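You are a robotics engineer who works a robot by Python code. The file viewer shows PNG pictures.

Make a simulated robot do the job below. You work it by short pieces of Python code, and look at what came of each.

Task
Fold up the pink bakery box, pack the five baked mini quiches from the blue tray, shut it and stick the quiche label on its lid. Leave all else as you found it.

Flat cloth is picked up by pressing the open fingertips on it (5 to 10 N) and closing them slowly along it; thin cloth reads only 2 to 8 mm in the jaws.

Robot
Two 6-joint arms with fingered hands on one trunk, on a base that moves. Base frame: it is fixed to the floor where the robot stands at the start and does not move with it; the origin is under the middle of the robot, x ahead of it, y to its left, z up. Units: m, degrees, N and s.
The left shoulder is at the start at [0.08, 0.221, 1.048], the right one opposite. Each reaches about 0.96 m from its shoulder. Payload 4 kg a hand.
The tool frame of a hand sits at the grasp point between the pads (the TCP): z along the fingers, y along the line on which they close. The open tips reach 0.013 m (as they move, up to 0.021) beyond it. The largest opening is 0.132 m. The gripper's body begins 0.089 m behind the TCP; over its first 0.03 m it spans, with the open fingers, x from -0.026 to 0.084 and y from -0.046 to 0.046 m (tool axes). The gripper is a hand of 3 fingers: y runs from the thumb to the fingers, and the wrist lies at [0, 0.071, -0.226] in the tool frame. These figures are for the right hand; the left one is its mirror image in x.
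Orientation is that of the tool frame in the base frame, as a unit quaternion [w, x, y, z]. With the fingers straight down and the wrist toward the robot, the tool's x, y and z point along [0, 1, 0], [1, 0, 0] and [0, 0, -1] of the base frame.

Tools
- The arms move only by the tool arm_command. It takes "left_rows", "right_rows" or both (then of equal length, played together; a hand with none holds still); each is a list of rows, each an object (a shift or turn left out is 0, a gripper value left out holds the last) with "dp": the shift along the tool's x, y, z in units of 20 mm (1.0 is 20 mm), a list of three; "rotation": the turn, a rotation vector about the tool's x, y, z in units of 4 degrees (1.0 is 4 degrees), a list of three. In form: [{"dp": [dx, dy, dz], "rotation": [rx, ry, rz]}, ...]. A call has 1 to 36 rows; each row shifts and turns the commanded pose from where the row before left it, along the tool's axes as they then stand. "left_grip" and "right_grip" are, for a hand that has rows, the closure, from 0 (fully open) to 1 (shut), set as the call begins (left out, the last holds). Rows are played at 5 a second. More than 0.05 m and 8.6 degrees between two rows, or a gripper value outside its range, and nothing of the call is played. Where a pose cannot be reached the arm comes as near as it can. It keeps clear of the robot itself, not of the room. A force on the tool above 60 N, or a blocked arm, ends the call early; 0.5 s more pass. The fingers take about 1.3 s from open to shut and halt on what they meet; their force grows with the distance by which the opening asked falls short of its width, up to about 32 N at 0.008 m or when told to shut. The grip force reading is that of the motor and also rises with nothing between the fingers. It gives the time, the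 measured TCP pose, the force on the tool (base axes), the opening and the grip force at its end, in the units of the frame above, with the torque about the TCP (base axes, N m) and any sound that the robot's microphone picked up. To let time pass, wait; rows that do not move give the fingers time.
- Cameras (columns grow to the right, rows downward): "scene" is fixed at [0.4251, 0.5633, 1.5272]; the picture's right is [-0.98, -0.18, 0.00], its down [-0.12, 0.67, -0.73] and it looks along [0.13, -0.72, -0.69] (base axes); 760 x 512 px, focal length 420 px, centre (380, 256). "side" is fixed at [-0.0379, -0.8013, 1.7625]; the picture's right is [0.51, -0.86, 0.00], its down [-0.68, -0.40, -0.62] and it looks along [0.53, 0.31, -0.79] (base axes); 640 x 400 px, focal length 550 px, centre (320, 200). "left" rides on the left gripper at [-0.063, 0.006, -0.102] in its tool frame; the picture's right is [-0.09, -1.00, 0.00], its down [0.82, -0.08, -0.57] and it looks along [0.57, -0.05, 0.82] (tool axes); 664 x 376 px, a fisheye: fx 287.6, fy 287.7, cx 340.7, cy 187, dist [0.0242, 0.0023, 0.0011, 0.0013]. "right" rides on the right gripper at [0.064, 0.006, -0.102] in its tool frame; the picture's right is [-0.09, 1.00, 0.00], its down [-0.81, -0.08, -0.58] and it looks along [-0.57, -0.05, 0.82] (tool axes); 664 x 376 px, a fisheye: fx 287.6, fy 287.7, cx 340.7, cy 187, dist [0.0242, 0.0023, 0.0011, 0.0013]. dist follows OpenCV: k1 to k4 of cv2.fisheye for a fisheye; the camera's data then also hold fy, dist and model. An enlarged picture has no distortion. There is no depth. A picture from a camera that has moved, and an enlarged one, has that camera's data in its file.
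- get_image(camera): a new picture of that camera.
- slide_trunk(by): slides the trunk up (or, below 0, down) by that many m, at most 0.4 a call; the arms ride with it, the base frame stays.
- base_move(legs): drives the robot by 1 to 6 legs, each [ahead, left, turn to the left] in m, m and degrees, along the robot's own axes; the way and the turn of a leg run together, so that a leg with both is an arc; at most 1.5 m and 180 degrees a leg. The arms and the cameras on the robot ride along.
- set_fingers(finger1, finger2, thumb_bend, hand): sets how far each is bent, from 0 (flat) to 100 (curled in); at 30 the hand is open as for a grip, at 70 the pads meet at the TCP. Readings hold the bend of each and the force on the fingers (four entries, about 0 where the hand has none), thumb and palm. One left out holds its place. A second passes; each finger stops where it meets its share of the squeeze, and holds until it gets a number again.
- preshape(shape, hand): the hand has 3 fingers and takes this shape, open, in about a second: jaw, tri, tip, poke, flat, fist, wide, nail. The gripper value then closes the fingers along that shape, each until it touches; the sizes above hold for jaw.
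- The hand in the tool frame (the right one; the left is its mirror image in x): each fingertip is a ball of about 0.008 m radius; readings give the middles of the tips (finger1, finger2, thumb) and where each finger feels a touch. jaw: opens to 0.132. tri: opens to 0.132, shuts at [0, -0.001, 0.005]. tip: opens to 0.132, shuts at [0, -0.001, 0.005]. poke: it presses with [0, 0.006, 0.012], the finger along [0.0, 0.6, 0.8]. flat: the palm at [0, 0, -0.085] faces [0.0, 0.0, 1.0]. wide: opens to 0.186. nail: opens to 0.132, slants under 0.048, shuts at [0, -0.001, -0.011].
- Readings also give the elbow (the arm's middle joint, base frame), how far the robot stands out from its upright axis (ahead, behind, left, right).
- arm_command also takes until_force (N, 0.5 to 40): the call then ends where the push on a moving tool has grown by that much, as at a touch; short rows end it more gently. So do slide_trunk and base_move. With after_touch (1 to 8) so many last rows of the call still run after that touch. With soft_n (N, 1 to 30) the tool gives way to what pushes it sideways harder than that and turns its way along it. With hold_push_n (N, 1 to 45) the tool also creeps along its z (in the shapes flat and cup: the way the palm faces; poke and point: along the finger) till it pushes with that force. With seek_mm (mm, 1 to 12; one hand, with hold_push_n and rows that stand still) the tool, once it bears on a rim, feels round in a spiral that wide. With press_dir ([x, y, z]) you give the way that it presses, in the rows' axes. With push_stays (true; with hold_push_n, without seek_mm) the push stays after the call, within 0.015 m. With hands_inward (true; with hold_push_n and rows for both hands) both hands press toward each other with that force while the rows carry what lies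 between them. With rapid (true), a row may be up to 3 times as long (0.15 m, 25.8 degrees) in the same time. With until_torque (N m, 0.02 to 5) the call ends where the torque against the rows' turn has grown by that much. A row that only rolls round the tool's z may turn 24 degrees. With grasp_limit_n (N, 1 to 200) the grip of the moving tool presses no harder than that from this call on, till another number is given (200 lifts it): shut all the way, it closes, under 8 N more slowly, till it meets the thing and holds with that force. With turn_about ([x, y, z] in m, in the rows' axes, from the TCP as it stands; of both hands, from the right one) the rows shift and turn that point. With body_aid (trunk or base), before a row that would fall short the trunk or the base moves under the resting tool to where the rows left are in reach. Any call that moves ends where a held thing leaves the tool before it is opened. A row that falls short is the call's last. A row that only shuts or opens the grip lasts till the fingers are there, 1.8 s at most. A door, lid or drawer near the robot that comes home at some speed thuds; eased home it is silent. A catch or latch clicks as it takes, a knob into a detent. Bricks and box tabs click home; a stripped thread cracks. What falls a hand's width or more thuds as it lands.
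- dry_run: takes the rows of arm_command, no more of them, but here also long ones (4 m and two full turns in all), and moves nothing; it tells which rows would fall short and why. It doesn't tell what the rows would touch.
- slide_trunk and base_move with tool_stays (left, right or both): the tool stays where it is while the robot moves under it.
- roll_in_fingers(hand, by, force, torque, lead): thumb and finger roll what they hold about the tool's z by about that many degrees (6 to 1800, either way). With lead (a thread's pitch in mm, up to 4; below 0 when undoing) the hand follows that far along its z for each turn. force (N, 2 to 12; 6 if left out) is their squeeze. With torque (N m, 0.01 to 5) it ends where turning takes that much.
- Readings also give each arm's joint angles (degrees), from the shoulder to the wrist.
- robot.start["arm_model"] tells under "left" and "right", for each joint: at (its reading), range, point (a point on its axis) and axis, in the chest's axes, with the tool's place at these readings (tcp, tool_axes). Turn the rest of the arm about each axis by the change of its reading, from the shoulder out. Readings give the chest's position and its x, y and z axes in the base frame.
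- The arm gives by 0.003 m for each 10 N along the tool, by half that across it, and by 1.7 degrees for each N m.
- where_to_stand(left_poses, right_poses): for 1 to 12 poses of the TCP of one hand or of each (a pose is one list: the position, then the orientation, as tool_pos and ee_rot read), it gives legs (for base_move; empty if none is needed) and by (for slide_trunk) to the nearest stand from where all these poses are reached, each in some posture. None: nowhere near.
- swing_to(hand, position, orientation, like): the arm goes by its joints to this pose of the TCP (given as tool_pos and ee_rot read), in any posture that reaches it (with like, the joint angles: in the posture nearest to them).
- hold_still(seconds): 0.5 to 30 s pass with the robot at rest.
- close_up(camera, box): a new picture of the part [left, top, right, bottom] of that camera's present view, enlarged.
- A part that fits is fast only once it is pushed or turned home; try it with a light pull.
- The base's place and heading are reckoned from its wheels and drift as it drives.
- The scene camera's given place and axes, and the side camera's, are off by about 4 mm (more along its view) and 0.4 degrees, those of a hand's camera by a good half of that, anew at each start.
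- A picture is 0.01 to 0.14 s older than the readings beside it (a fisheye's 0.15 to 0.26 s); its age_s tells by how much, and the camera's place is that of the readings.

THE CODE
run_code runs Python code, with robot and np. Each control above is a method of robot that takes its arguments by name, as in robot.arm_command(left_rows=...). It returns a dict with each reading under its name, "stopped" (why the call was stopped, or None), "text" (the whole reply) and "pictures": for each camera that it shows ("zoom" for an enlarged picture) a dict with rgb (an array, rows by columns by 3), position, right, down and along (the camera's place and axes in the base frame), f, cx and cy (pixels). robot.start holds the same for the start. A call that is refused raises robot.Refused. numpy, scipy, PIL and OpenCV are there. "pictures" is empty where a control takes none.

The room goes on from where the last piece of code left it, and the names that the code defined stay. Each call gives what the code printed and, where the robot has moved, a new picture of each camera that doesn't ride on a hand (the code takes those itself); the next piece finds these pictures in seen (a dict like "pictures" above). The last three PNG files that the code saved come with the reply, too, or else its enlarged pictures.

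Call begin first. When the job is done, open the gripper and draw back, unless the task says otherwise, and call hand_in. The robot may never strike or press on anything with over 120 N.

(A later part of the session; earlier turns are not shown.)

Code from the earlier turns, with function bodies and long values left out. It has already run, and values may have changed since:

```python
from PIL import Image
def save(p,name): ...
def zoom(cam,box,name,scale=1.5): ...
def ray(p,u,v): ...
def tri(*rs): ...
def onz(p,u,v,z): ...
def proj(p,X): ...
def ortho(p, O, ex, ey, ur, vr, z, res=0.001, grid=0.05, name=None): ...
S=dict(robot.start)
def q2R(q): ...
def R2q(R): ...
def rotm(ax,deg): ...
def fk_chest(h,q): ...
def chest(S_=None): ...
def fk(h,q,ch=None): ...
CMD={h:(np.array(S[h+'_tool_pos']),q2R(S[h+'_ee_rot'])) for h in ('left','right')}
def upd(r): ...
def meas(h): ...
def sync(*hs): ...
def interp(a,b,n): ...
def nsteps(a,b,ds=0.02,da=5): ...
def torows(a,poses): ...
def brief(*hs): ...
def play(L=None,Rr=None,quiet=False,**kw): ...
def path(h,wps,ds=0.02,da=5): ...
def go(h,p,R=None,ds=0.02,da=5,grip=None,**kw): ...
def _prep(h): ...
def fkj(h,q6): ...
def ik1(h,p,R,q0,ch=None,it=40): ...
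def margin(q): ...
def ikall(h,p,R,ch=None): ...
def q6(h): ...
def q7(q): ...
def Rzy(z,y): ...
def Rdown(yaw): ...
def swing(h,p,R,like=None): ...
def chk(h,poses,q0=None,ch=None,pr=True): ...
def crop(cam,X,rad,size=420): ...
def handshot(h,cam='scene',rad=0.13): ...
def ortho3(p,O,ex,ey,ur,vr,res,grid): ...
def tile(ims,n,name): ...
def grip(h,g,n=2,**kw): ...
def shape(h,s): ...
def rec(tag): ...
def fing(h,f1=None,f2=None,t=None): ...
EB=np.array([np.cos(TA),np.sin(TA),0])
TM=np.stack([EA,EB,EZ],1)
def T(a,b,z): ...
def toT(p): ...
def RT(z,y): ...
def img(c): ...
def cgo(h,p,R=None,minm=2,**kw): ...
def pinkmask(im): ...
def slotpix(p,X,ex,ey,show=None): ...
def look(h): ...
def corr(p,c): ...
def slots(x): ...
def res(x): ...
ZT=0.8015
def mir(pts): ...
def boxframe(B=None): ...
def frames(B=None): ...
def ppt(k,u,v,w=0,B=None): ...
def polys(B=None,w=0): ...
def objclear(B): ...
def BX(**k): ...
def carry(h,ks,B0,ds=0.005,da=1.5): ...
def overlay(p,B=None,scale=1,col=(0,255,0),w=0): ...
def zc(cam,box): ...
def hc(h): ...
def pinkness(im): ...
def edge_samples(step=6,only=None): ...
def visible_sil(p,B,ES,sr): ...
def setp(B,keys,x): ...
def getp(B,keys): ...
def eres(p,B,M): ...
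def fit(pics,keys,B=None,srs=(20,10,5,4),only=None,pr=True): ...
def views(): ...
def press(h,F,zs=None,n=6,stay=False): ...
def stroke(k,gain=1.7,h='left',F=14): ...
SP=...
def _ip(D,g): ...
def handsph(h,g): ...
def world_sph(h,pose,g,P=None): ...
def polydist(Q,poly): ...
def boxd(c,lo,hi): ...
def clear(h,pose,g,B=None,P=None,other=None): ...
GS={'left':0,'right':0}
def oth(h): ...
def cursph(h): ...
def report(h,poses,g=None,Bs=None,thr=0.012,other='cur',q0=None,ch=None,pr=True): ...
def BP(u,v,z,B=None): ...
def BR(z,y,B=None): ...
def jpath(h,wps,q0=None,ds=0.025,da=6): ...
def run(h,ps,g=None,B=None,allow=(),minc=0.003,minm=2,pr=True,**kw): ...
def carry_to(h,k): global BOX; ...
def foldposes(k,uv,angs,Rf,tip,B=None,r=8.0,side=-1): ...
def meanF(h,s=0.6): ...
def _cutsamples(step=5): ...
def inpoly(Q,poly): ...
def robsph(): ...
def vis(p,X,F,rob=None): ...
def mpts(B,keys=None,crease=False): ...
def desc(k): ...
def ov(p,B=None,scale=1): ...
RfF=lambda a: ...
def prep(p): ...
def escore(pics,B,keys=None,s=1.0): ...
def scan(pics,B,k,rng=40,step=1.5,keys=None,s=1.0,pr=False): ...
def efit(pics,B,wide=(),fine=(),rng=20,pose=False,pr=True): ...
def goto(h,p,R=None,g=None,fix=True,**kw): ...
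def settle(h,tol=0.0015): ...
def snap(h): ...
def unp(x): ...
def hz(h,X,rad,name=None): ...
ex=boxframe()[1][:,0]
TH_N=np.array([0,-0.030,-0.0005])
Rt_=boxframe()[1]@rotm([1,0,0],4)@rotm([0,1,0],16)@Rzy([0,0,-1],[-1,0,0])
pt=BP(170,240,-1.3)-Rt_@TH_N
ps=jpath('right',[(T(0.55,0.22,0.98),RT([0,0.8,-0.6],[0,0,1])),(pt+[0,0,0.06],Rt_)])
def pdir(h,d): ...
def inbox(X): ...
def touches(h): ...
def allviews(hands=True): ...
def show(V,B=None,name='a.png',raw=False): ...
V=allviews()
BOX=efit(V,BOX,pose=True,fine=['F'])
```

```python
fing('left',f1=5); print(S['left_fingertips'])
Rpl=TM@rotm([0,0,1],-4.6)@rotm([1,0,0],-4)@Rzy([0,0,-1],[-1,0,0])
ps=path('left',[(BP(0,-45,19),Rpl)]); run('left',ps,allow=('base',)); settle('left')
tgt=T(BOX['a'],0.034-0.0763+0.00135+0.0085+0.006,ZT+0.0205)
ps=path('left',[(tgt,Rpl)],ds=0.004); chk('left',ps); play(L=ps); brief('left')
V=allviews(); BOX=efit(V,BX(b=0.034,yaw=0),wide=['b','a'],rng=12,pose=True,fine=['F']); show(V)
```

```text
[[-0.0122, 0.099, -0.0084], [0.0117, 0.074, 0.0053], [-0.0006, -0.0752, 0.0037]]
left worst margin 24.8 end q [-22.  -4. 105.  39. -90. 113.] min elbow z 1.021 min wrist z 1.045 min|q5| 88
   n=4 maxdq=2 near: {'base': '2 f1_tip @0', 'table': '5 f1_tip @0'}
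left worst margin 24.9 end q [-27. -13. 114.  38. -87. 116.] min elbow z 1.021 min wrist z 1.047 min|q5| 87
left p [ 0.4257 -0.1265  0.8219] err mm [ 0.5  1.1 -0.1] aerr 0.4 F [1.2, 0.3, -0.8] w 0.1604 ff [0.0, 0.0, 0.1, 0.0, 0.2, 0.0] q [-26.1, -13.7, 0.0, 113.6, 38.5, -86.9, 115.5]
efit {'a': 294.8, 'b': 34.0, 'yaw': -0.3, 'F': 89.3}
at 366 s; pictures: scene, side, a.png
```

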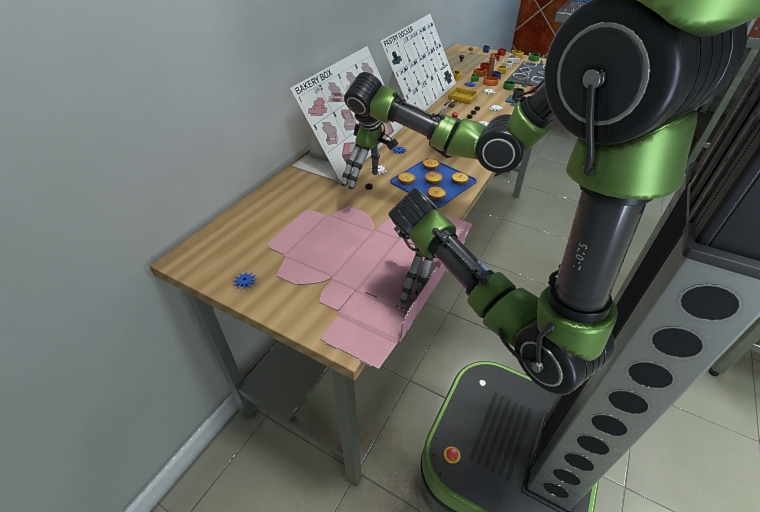

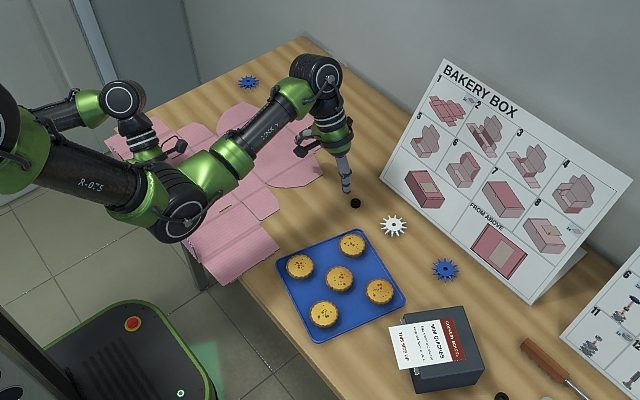

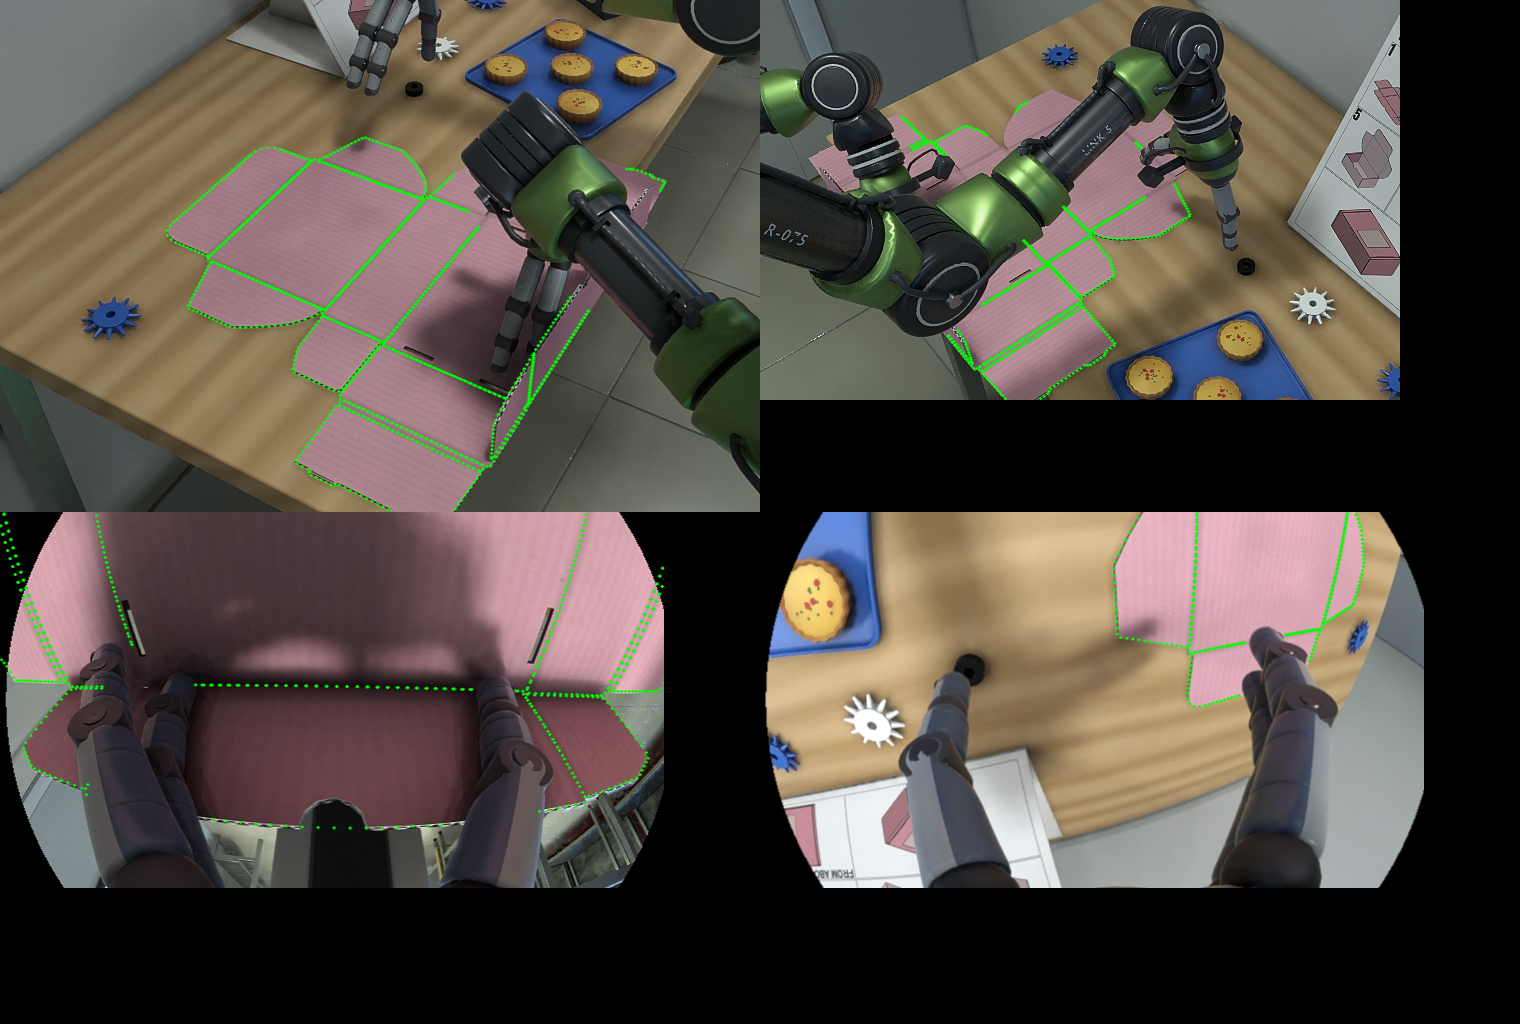

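```python
fing('right',8,8,76); upd(robot.hold_still(seconds=0.6)); print(S['right_fingertips'],S['right_bend'])
hk=np.array(S['right_fingertips'][2])
SP['hook']=([(0.066,-0.048),(0.087,-0.020),(0.097,-0.008)],[(-0.037,-0.037),(hk[1]-0.012,hk[2]-0.014),(hk[1],hk[2])]); GS['right']='hook'
Rk0=TM@rotm([0,1,0],38)@Rzy([0,0,-1],[-1,0,0])
pk0=BP(182,240,12)-Rk0@hk
goto('right',pk0+[0,0,0.04],Rk0,pr=True); goto('right',pk0,Rk0,pr=True,minc=0.002)
go('left',CMD['left'][0]+0.002*EB)
for i in range(5):
    go('left',CMD['left'][0]-[0,0,0.002],ds=0.001); print(toT(meas('left')[0]),meanF('left'))
V=allviews(); show(V,raw=True)
```

```text
[[0.0116, 0.0964, -0.0068], [-0.0127, 0.0966, -0.0071], [0.0001, 0.0, 0.0002]] [8.0, 8.0, 76.0]
right worst margin 12.8 end q [  3.  26.  70.  -2. -96. -93.] min elbow z 1.072 min wrist z 1.076 min|q5| 96
   n=5 maxdq=5 near: {}
right worst margin 22.4 end q [  3.  26.  63.  -2. -89. -93.] min elbow z 1.078 min wrist z 1.036 min|q5| 89
   n=2 maxdq=4 near: {'table': '5 th_tip @1'}
[ 0.2926 -0.0252  0.8187] (array([ 0.4, -0.4,  0.6]), [0.0, 0.0, 0.0, 0.0, 0.1, 0.0])
[ 0.2933 -0.0242  0.8181] (array([0.1, 0.6, 0. ]), [0.1, 0.0, 0.1, 0.0, 0.0, 0.0])
[ 0.2936 -0.025   0.815 ] (array([0.8, 0.3, 0.8]), [0.0, 0.4, 0.0, 0.0, 0.3, 0.0])
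[ 0.2925 -0.025   0.8145] (array([ 0.8, -0.1,  3.1]), [0.0, 1.7, 0.0, 0.0, 0.9, 0.1])
[ 0.2931 -0.024   0.813 ] (array([-0.2,  0.3,  3.1]), [0.0, 1.6, 0.2, 0.0, 1.2, 0.0])
at 380 s; pictures: scene, side, a.png
```

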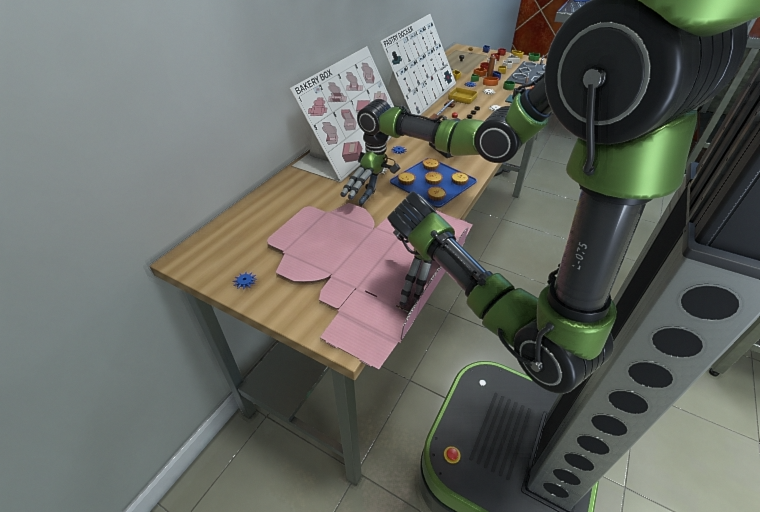

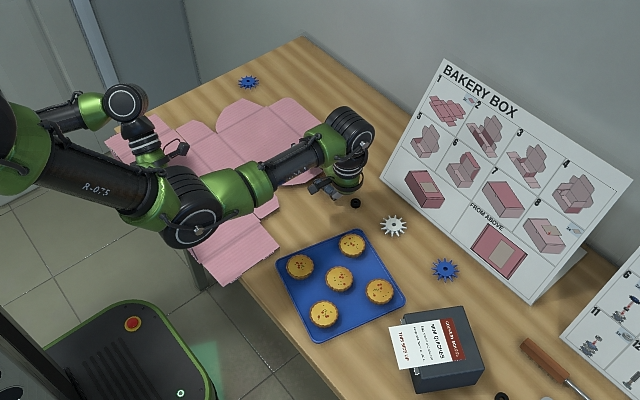

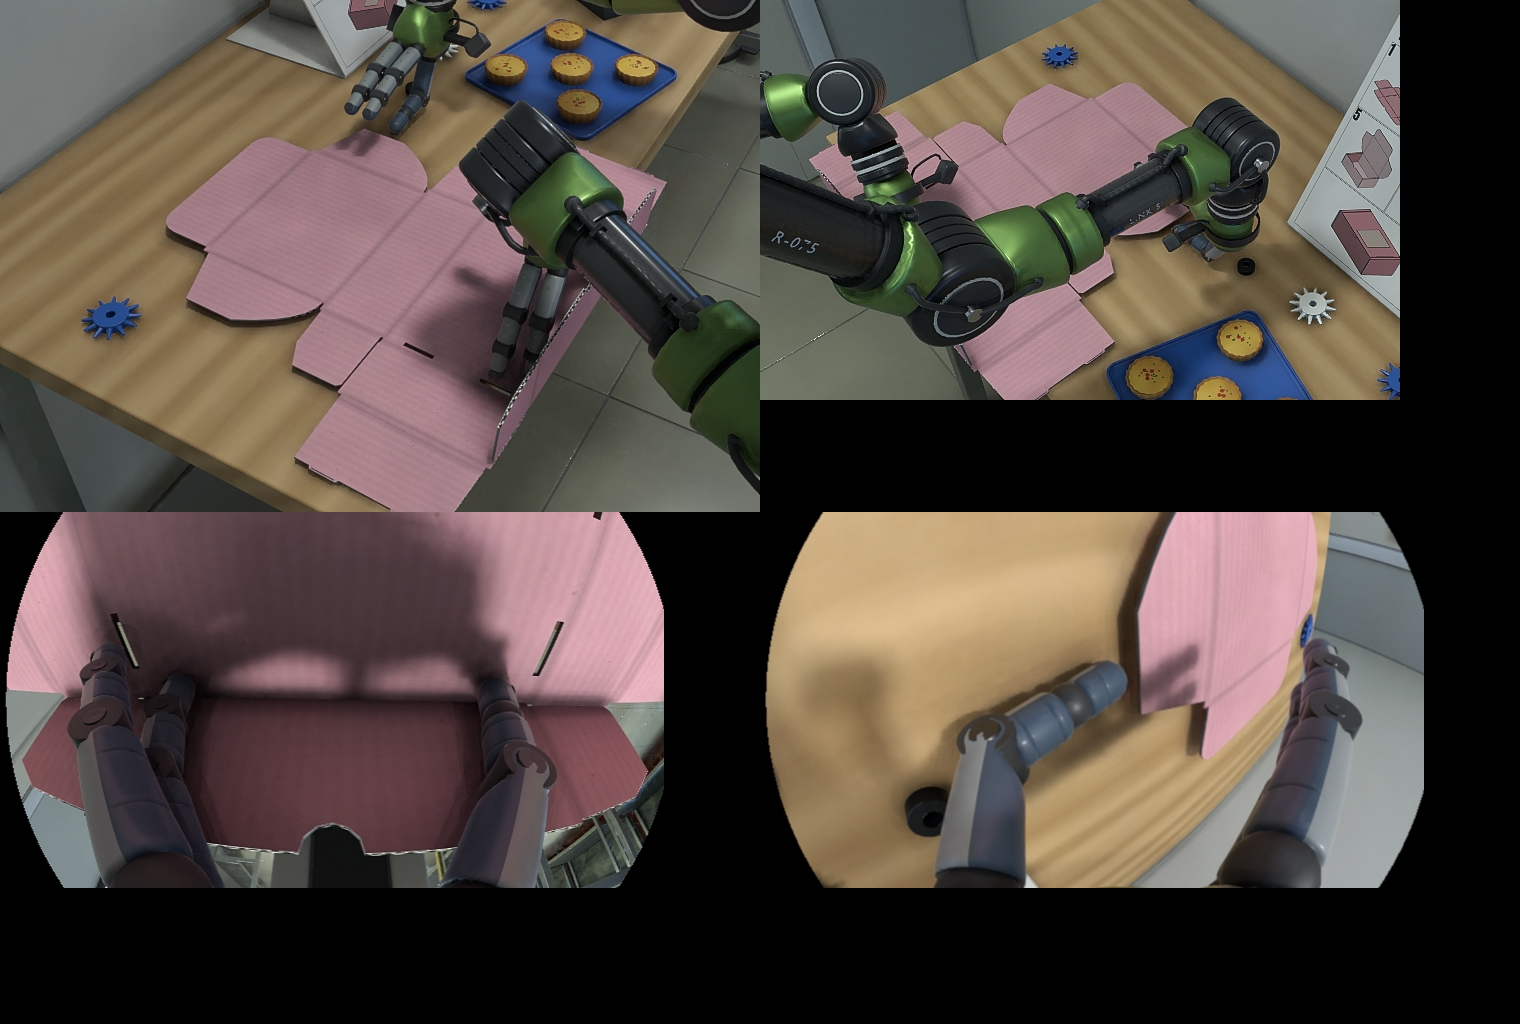

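```python
go('left',CMD['left'][0]-[0,0,0.003],ds=0.001); print(toT(meas('left')[0]),meanF('left'))
V=allviews()
best=max(((escore(V,BX(tilt=t,dz=0.034*np.sin(np.radians(t)),B=s,lid=s/2,b=bb),None,2.5),t,s,bb) for t in np.arange(4,14,1.) for s in(-4,-2.5) for bb in(0.031,0.033,0.035)))
print(best); _,t,s,bb=best; Bt=BX(tilt=t,dz=0.034*np.sin(np.radians(t)),B=s,lid=s/2,b=bb)
print(toT(ppt('dR',161,240,B=Bt)),toT(meas('right')[0]+meas('right')[1]@hk)); show(V,Bt)
```

```text
[ 0.2932 -0.0241  0.8103] (array([0.1, 0. , 2.8]), [0.0, 1.9, 0.0, 0.0, 1.2, 0.0])
(np.float64(523.3190058901345), np.float64(10.0), -4, 0.033)
[0.457  0.2704 0.836 ] [0.4785 0.2716 0.8155]
at 382 s; pictures: scene, side, a.png
```

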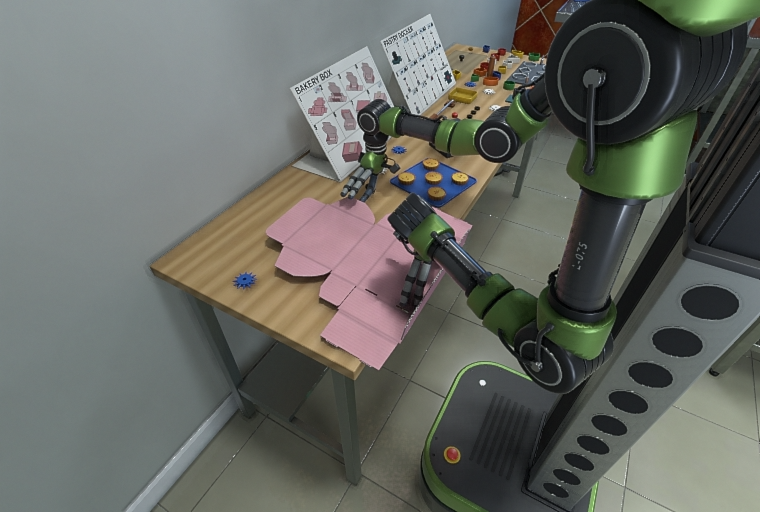

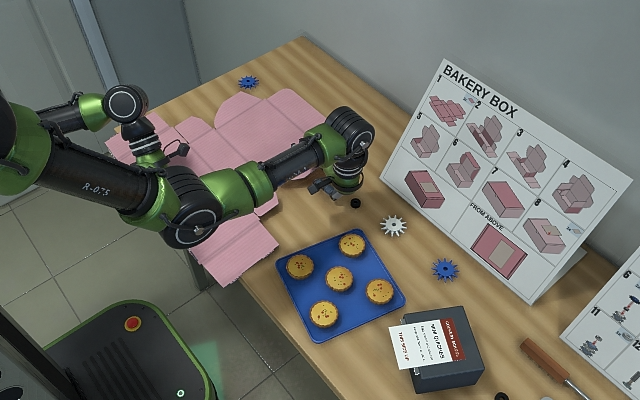

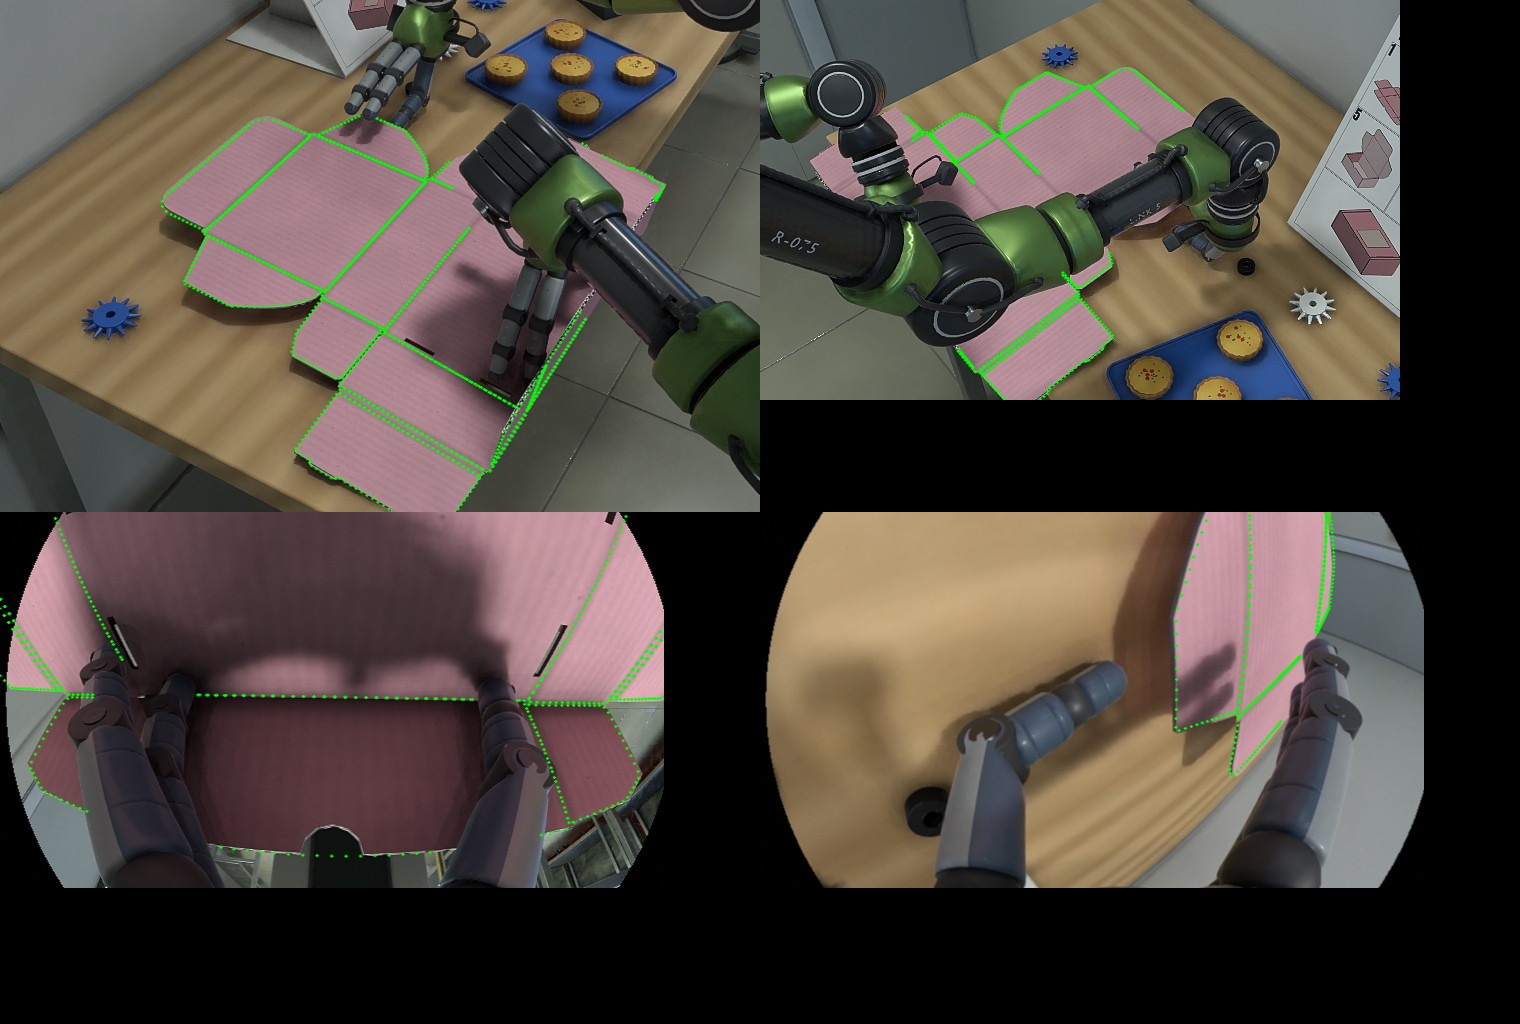

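```python
ex=boxframe()[1][:,0]
run('right',path('right',[(BP(128,240,11.5)-Rk0@hk,Rk0)],ds=0.01),B=Bt,minc=0.002)
go('left',CMD['left'][0]+[0,0,0.02],ds=0.002)
shape('left','jaw')
V=allviews(); Bt=efit(V,BX(tilt=0,B=7,b=0.033),wide=['B','tilt'],rng=6,pose=True,fine=['lid']); 
BOX.update(a=Bt['a'],b=Bt['b'],yaw=Bt['yaw'])
RhL=BR([0,0,-1],[-1,0,0]); goto('left',BP(12,17,30),RhL); 
r=go('left',BP(12,17,8),ds=0.003,until_force=5)
r=play(L=[CMD['left']]*9,hold_push_n=26,push_stays=True); CMD['left']=(meas('left')[0],RhL); brief()
def arc(phi,u,rad,off=0): 
    a=np.radians(phi); return BP(u,76.3+rad*np.cos(a)+off*np.sin(a),rad*np.sin(a)-off*np.cos(a))
def hookpose(phi,rot,u=128,th=38):
    R=boxframe()[1]@rotm([1,0,0],rot)@rotm([0,1,0],th)@Rzy([0,0,-1],[-1,0,0]); return arc(phi,u,164,9.3)-R@hk,R
phis=np.arange(8,72,2.0); psB=[hookpose(f,(f-8)*0.75) for f in phis]; BsB=[BX(B=f*0.85,lid=f*0.27) for f in phis]
report('right',psB,Bs=BsB); print({k:v for k,v in clear('left',CMD['left'],0,BsB[-1]).items() if v[0]<0.02})
V=allviews(); show(V,BX(B=7))
```

```text
right worst margin 25.9 end q [ -3.  26.  62.  -2. -89. -87.] min elbow z 1.079 min wrist z 1.036 min|q5| 89
   n=6 maxdq=1 near: {'dR': '6 th_1 @5', 'table': '5 th_tip @5'}
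STOPPED: stopped in row 4 (left hand): the held thing left the tool; the commanded pose is now the measured one
Traceback (most recent call last):
  File "code37", line 10, in efit
    for k in wide: B,_=scan(pics,B,k,rng,1.5,keys=[k] if k in PAN and k not in('TR','TL') else None,s=2.5)
                       ~~~~^^^^^^^^^^^^^^^^^^^^^^^^^^^^^^^^^^^^^^^^^^^^^^^^^^^^^^^^^^^^^^^^^^^^^^^^^^^^^^^
  File "code37", line 2, in scan
    x0=getp(B,[k])[0]; xs=x0+np.arange(-rng,rng+1e-6,step); sc=np.array([escore(pics,setp(B,[k],[x]),keys or (desc(k) if k in PAN else None),s) for x in xs])
                                                                         ~~~~~~^^^^^^^^^^^^^^^^^^^^^^^^^^^^^^^^^^^^^^^^^^^^^^^^^^^^^^^^^^^^^^^^
  File "code36", line 14, in escore
    X,Dn,K,F=mpts(B,keys); tot=0
             ~~~~^^^^^^^^
  File "code34", line 42, in mpts
    return np.vstack(X),np.vstack(Dn),K,F
           ~~~~~~~~~^^^
ValueError: need at least one array to concatenate
at 386 s; pictures: scene, side, 397_zoom.png, 398_zoom.png
```

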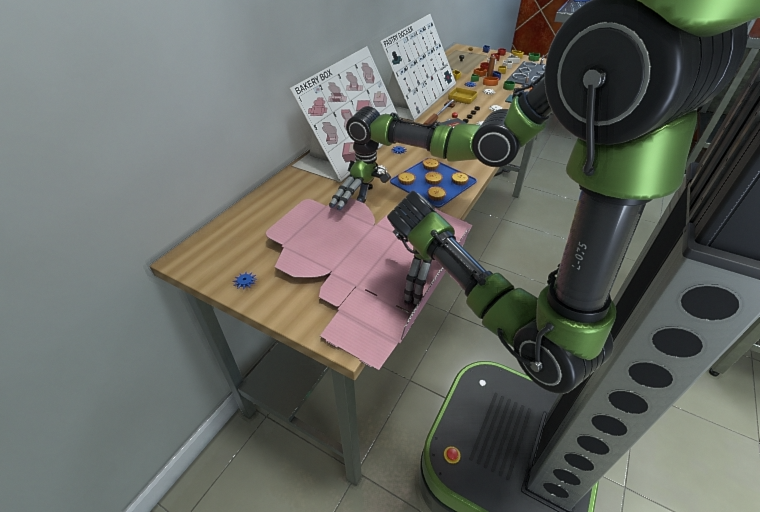

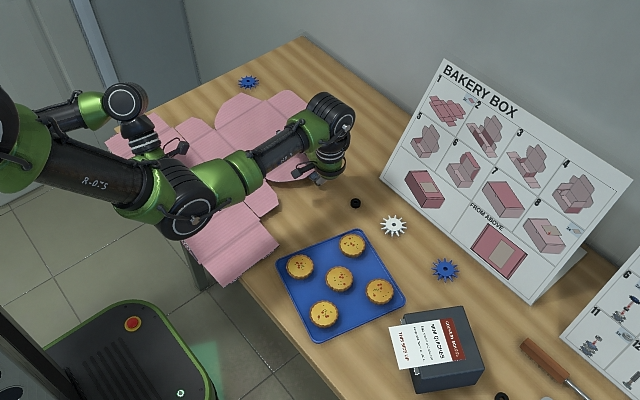

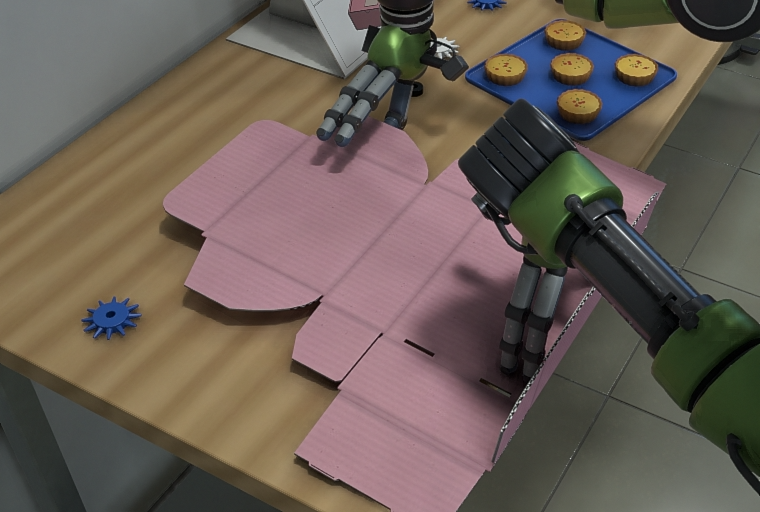

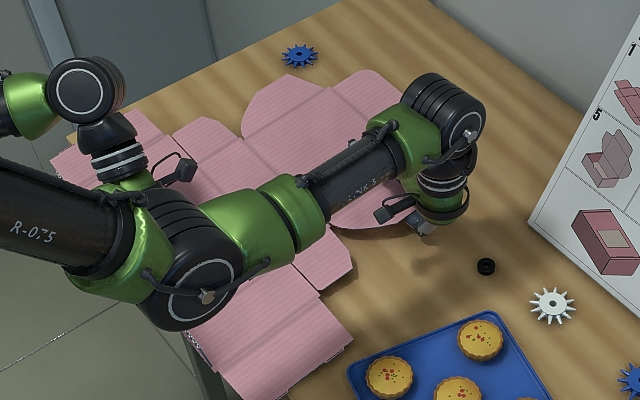

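```python
def efit(pics,B,wide=(),fine=(),rng=20,pose=False,pr=True):
    for k in wide: B,_=scan(pics,B,k,rng,1.5,s=2.5)
    ks=(['a','b','yaw'] if pose else [])+[k for k in list(wide)+list(fine) if not(pose and k in('a','b','yaw'))]
    for it in range(2 if len(ks)>1 else 1):
        for k in ks:
            f=0.4 if k in('yaw','tilt') else 1; B,_=scan(pics,B,k,6*f,1.0*f,s=2.5)
    if pr: print('efit',{k:round(float(v),1) for k,v in zip(ks,getp(B,ks))})
    return B
go('left',CMD['left'][0]+[0,0,0.015],ds=0.004)
BOX.update(b=0.033)
RhL=BR([0,0,-1],[-1,0,0]); goto('left',BP(12,17,32),RhL)
r=go('left',BP(12,17,8),ds=0.003,until_force=5)
r=play(L=[CMD['left']]*9,hold_push_n=26,push_stays=True); CMD['left']=(meas('left')[0],RhL); brief()
V=allviews(); Bt=efit(V,BX(B=7),wide=['B'],rng=6,pose=True,fine=['lid']); BOX.update(a=Bt['a'],b=Bt['b'],yaw=Bt['yaw'])
def arc(phi,u,rad,off=0): 
    a=np.radians(phi); return BP(u,76.3+rad*np.cos(a)+off*np.sin(a),rad*np.sin(a)-off*np.cos(a))
def hookpose(phi,rot,u=128,th=38):
    R=boxframe()[1]@rotm([1,0,0],rot)@rotm([0,1,0],th)@Rzy([0,0,-1],[-1,0,0]); return arc(phi,u,164,9.3)-R@hk,R
phis=np.arange(8,72,2.0); psB=[hookpose(f,(f-8)*0.75) for f in phis]; BsB=[BX(B=f*0.85,lid=f*0.27) for f in phis]
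report('right',psB,Bs=BsB); print({k:v for k,v in clear('left',CMD['left'],0,BsB[-1]).items() if v[0]<0.02})
show(V,Bt)
```

```text
STOPPED: stopped in row 8 (left hand): the force on the tool changed by as much as was asked; the commanded pose now lies on the row's line, as far along as the tool got
left p [ 0.4916 -0.1645  0.8139] err mm [0. 0. 0.] aerr 0.3 F [-2.6, 3.8, 27.0] w 0.1322 ff [8.7, 6.4, 0.0, 0.1, 11.7, 0.0] q [-24.0, -5.1, 0.0, 104.4, 36.3, -82.5, 114.2]
right p [ 0.6636 -0.3505  0.8154] err mm [-1.5 -0.8  0.9] aerr 0.2 F [0.6, -1.0, -1.9] w 0.0794 ff [0.1, 0.0, 0.0, 0.1, 1.1, 0.1] q [-3.0, 26.4, 0.0, 62.8, -2.0, -89.5, -87.2]
efit {'a': 293.9, 'b': 32.6, 'yaw': -0.1, 'B': 9.1, 'lid': 0.0}
right worst margin 23.7 end q [ -6. -13. 123.  -7. -64. -83.] min elbow z 1.021 min wrist z 1.038 min|q5| 64
   n=32 maxdq=3 near: {'dR': '-6 th_1 @0', 'table': '7 th_tip @0'}
{'base': (-0.0032999999999999987, 'f1_tip'), 'SR': (0.011984403711935775, 'th_tip'), 'lid': (0.01877782858139311, 'cam'), 'table': (-0.000600000000000038, 'f1_tip')}
at 395 s; pictures: scene, side, a.png
```

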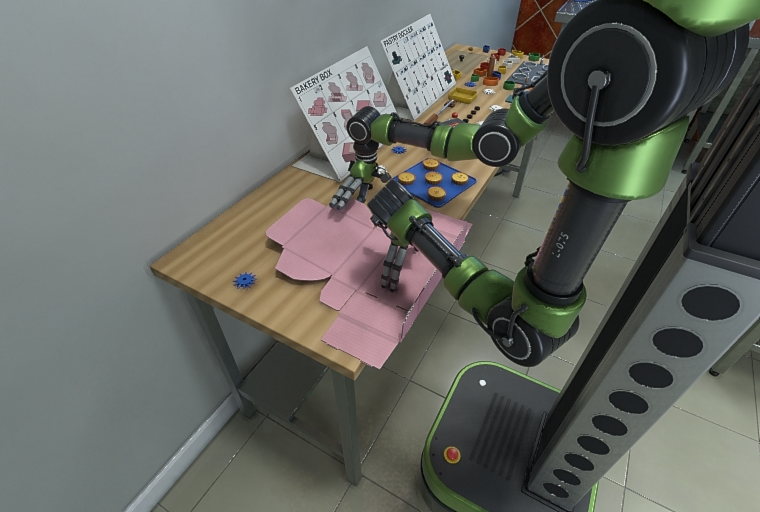

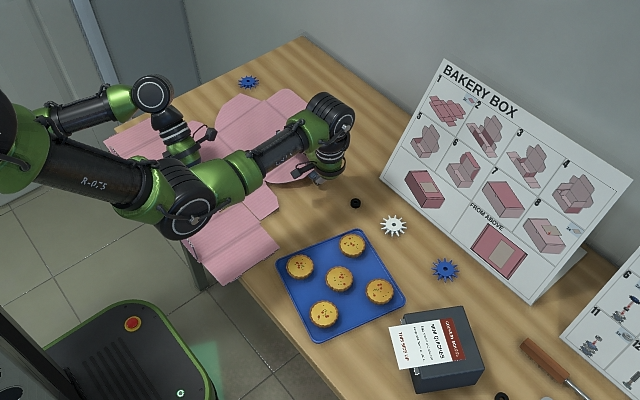

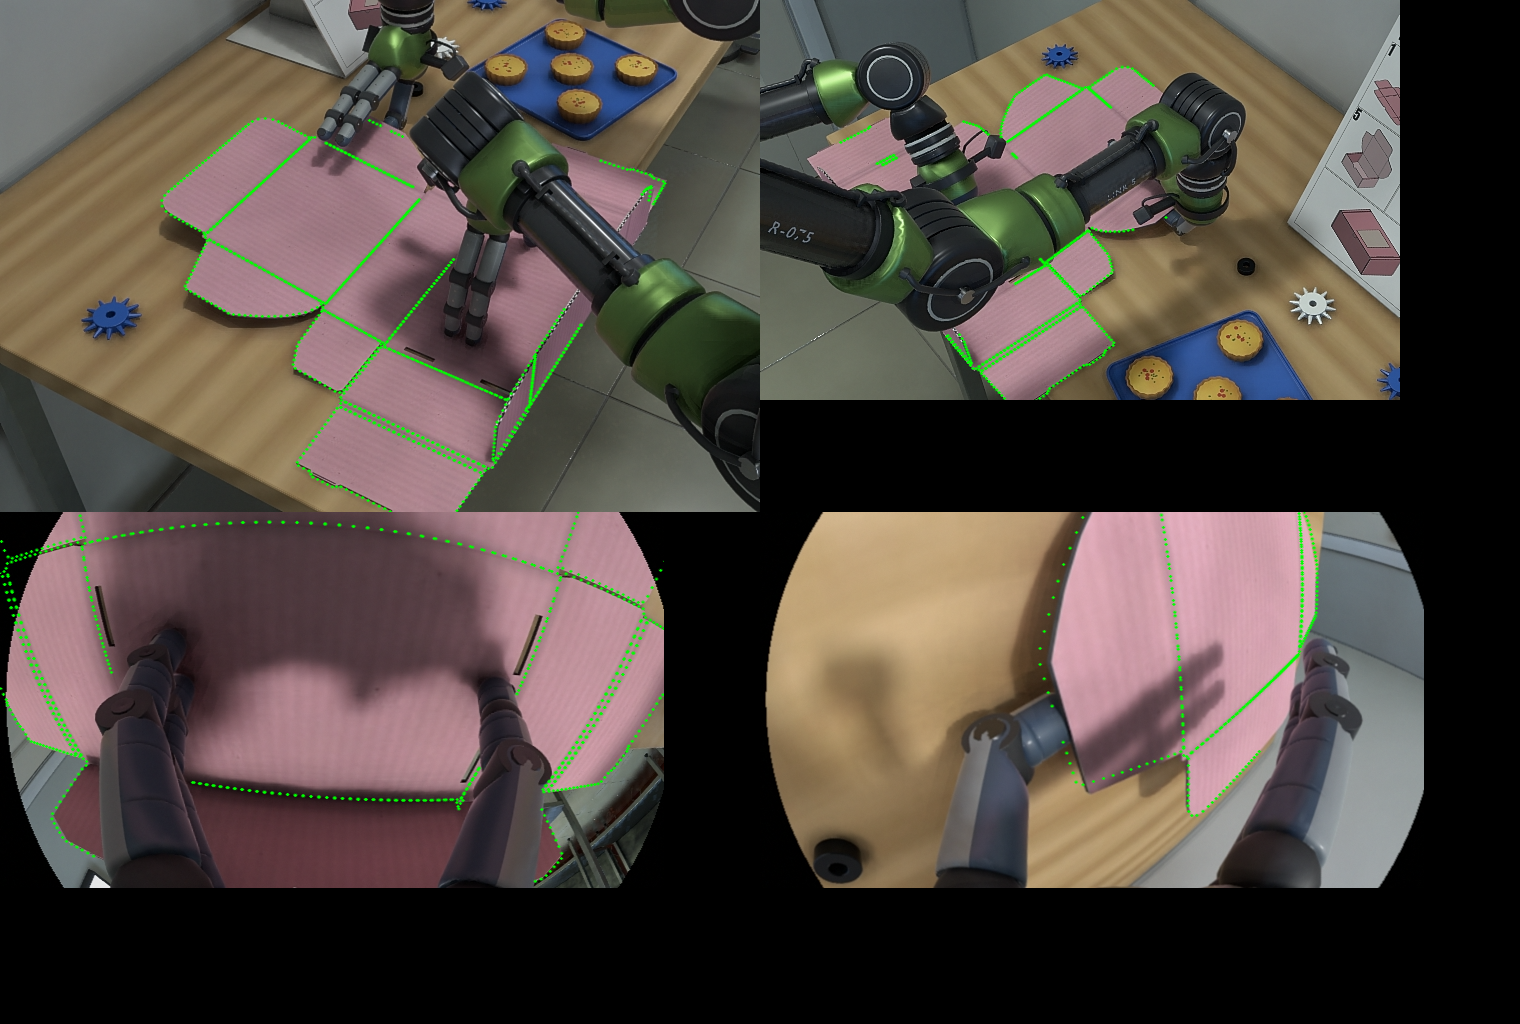

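```python
play(Rr=path('right',[psB[0]]))
for a,b in((0,8),(8,14),(14,20),(20,26),(26,32)):
    r=play(Rr=psB[a:b]); print(phis[b-1],meanF('right'),touches('right'),S['left_tool_pos'])
    if r['stopped']: break
V=allviews(); Bt=efit(V,BX(B=60,lid=18,dR=12),wide=['B','lid','dR'],rng=12,fine=['tuck']); show(V,Bt)
```

```text
22.0 (array([ 0.2,  1.6, -1.1]), [0.0, 0.0, 0.0, 0.1, 1.6, 0.0]) [None, None, array([150.1, 228.3,  65. ])] [0.4937, -0.1643, 0.8139]
34.0 (array([ 0.1,  1.8, -1.3]), [0.2, 0.0, 0.0, 0.0, 1.6, 0.0]) [None, None, array([126.9, 211.4,  92.3])] [0.4936, -0.1646, 0.814]
46.0 (array([ 0.4,  1.5, -1.1]), [0.0, 0.0, 0.0, 0.1, 1.7, 0.0]) [None, None, array([127.5, 189.5, 119.8])] [0.4923, -0.1651, 0.8137]
58.0 (array([ 0.8,  1.4, -1. ]), [0.0, 0.0, 0.0, 0.1, 1.6, 0.0]) [None, None, array([126.5, 162. , 140.1])] [0.4922, -0.1654, 0.8132]
70.0 (array([ 0.5,  1.8, -0.1]), [0.1, 0.0, 0.0, 0.0, 1.4, 0.0]) [None, None, array([126.5, 133.2, 155.4])] [0.4922, -0.166, 0.8126]
efit {'B': 59.2, 'lid': 17.0, 'dR': 14.9, 'tuck': -0.8}
at 408 s; pictures: scene, side, a.png
```

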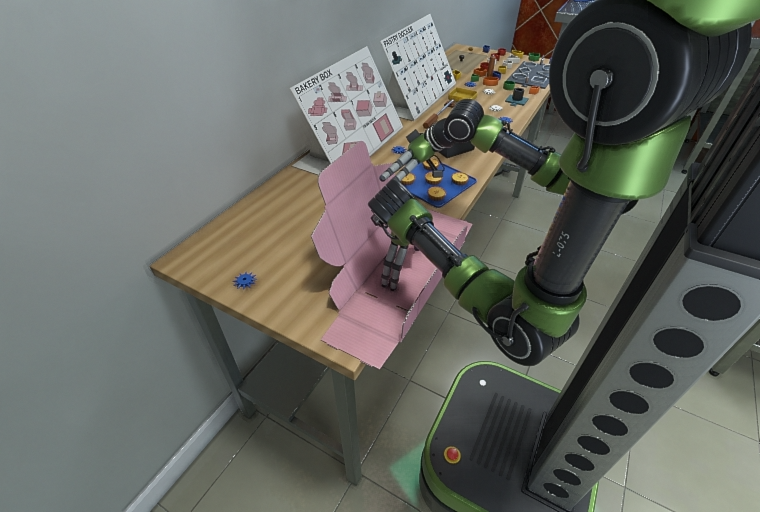

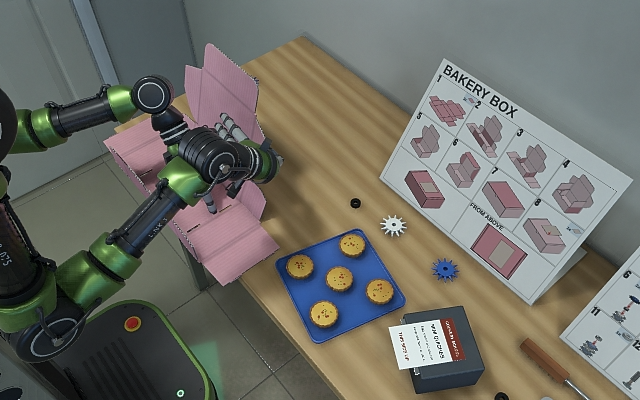

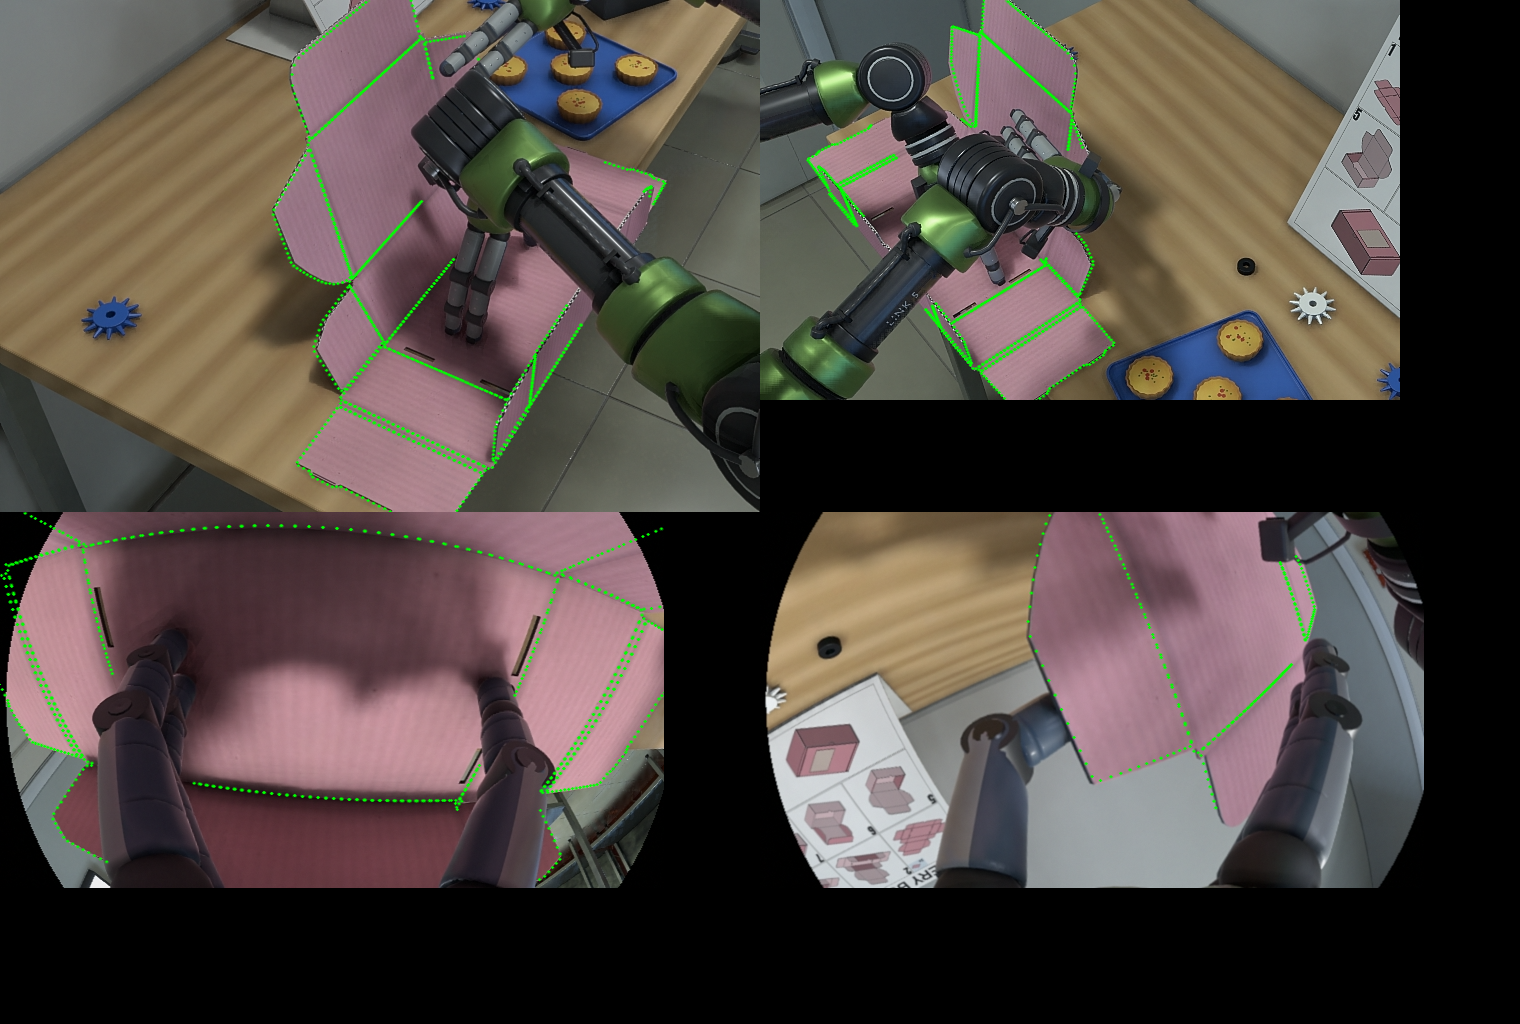

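```python
play(Rr=psB[4:][::-1]); print(meanF('right'))
V=allviews(); Bt=efit(V,BX(B=24,lid=0,dR=0),wide=['B','lid','dR'],rng=12,fine=['tuck']); show(V,Bt)
BOX['ang'].update({k:Bt['ang'][k] for k in('B','lid','dR','tuck')})
def BB(f): return BX(B=f-10,lid=17,dR=12)
res_=[]
for psi in(0,30,50,70):
  for g in(0,0.4,0.6):
    for u,v in((0,-10),(-30,0),(-30,-10),(-60,-5),(-215,25),(-190,10)):
      for tl in(0,):
        R=boxframe()[1]@rotm([0,0,1],psi)@Rzy([0,0,-1],[-1,0,0]); p=BP(u,v,13); o=ikall('left',p,R)
        if not o or o[0][1]<4: continue
        n,c,r=world_sph('left',(p,R),g); tips=np.array([toT(x) for x,m in zip(c,n) if m.endswith('tip')])
        fm=None
        for f in range(70,146,4):
            cl=clear('left',(p,R),g,BB(f),o[0][2])
            if min(cl[k][0] for k in('B','lid','dL','dR','tuck','eBL','F','eFL'))<0.003: break
            fm=f
        if fm: res_.append((fm,psi,g,u,v,round(o[0][1]),np.round(tips[:,1]*1000)))
for x in sorted(res_,key=lambda x:-x[0])[:28]: print(x)
```

```text
(array([-1.1,  0.6,  1. ]), [0.0, 0.1, 0.0, 0.1, 0.0, 0.0])
efit {'B': 30.0, 'lid': 0.2, 'dR': 3.8, 'tuck': -3.4}
(142, 70, 0, -215, 25, 24, array([ -7., -16., 128.]))
(142, 70, 0.4, -215, 25, 24, array([ 17.,   9., 104.]))
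(142, 70, 0.6, -215, 25, 24, array([30., 22., 91.]))
(134, 0, 0.6, -215, 25, 8, array([70., 46., 58.]))
(130, 0, 0, -215, 25, 8, array([70., 46., 58.]))
(130, 0, 0.4, -215, 25, 8, array([70., 46., 58.]))
(106, 30, 0, -215, 25, 28, array([32., 11., 95.]))
(106, 30, 0.4, -215, 25, 28, array([45., 24., 82.]))
(106, 30, 0.6, -215, 25, 28, array([51., 30., 76.]))
(102, 0, 0, -190, 10, 11, array([55., 31., 43.]))
(102, 0, 0.4, -190, 10, 11, array([55., 31., 43.]))
(102, 0, 0.6, -190, 10, 11, array([55., 31., 43.]))
(102, 50, 0.6, -30, -10, 6, array([  4., -11.,  50.]))
(98, 30, 0, -190, 10, 30, array([17., -4., 80.]))
(98, 30, 0.4, -190, 10, 30, array([30.,  9., 67.]))
(98, 30, 0.6, -190, 10, 30, array([36., 15., 61.]))
(98, 50, 0.4, -30, 0, 7, array([  4., -11.,  70.]))
(98, 50, 0.4, -60, -5, 13, array([ -1., -16.,  65.]))
(98, 50, 0.4, -190, 10, 30, array([14., -1., 80.]))
(98, 50, 0.6, -30, 0, 7, array([14., -1., 60.]))
(98, 50, 0.6, -60, -5, 13, array([ 9., -6., 55.]))
(98, 50, 0.6, -190, 10, 30, array([24.,  9., 70.]))
(98, 70, 0.4, -30, 0, 5, array([ -8., -16.,  78.]))
(98, 70, 0.6, -30, 0, 5, array([ 4., -4., 66.]))
(98, 70, 0.6, -190, 10, 19, array([15.,  6., 76.]))
(94, 30, 0, 0, -10, 27, array([ -4., -25.,  60.]))
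(94, 30, 0, -30, -10, 32, array([ -4., -25.,  60.]))
(94, 30, 0.4, 0, -10, 27, array([  9., -12.,  47.]))
at 415 s; pictures: scene, side, a.png
```

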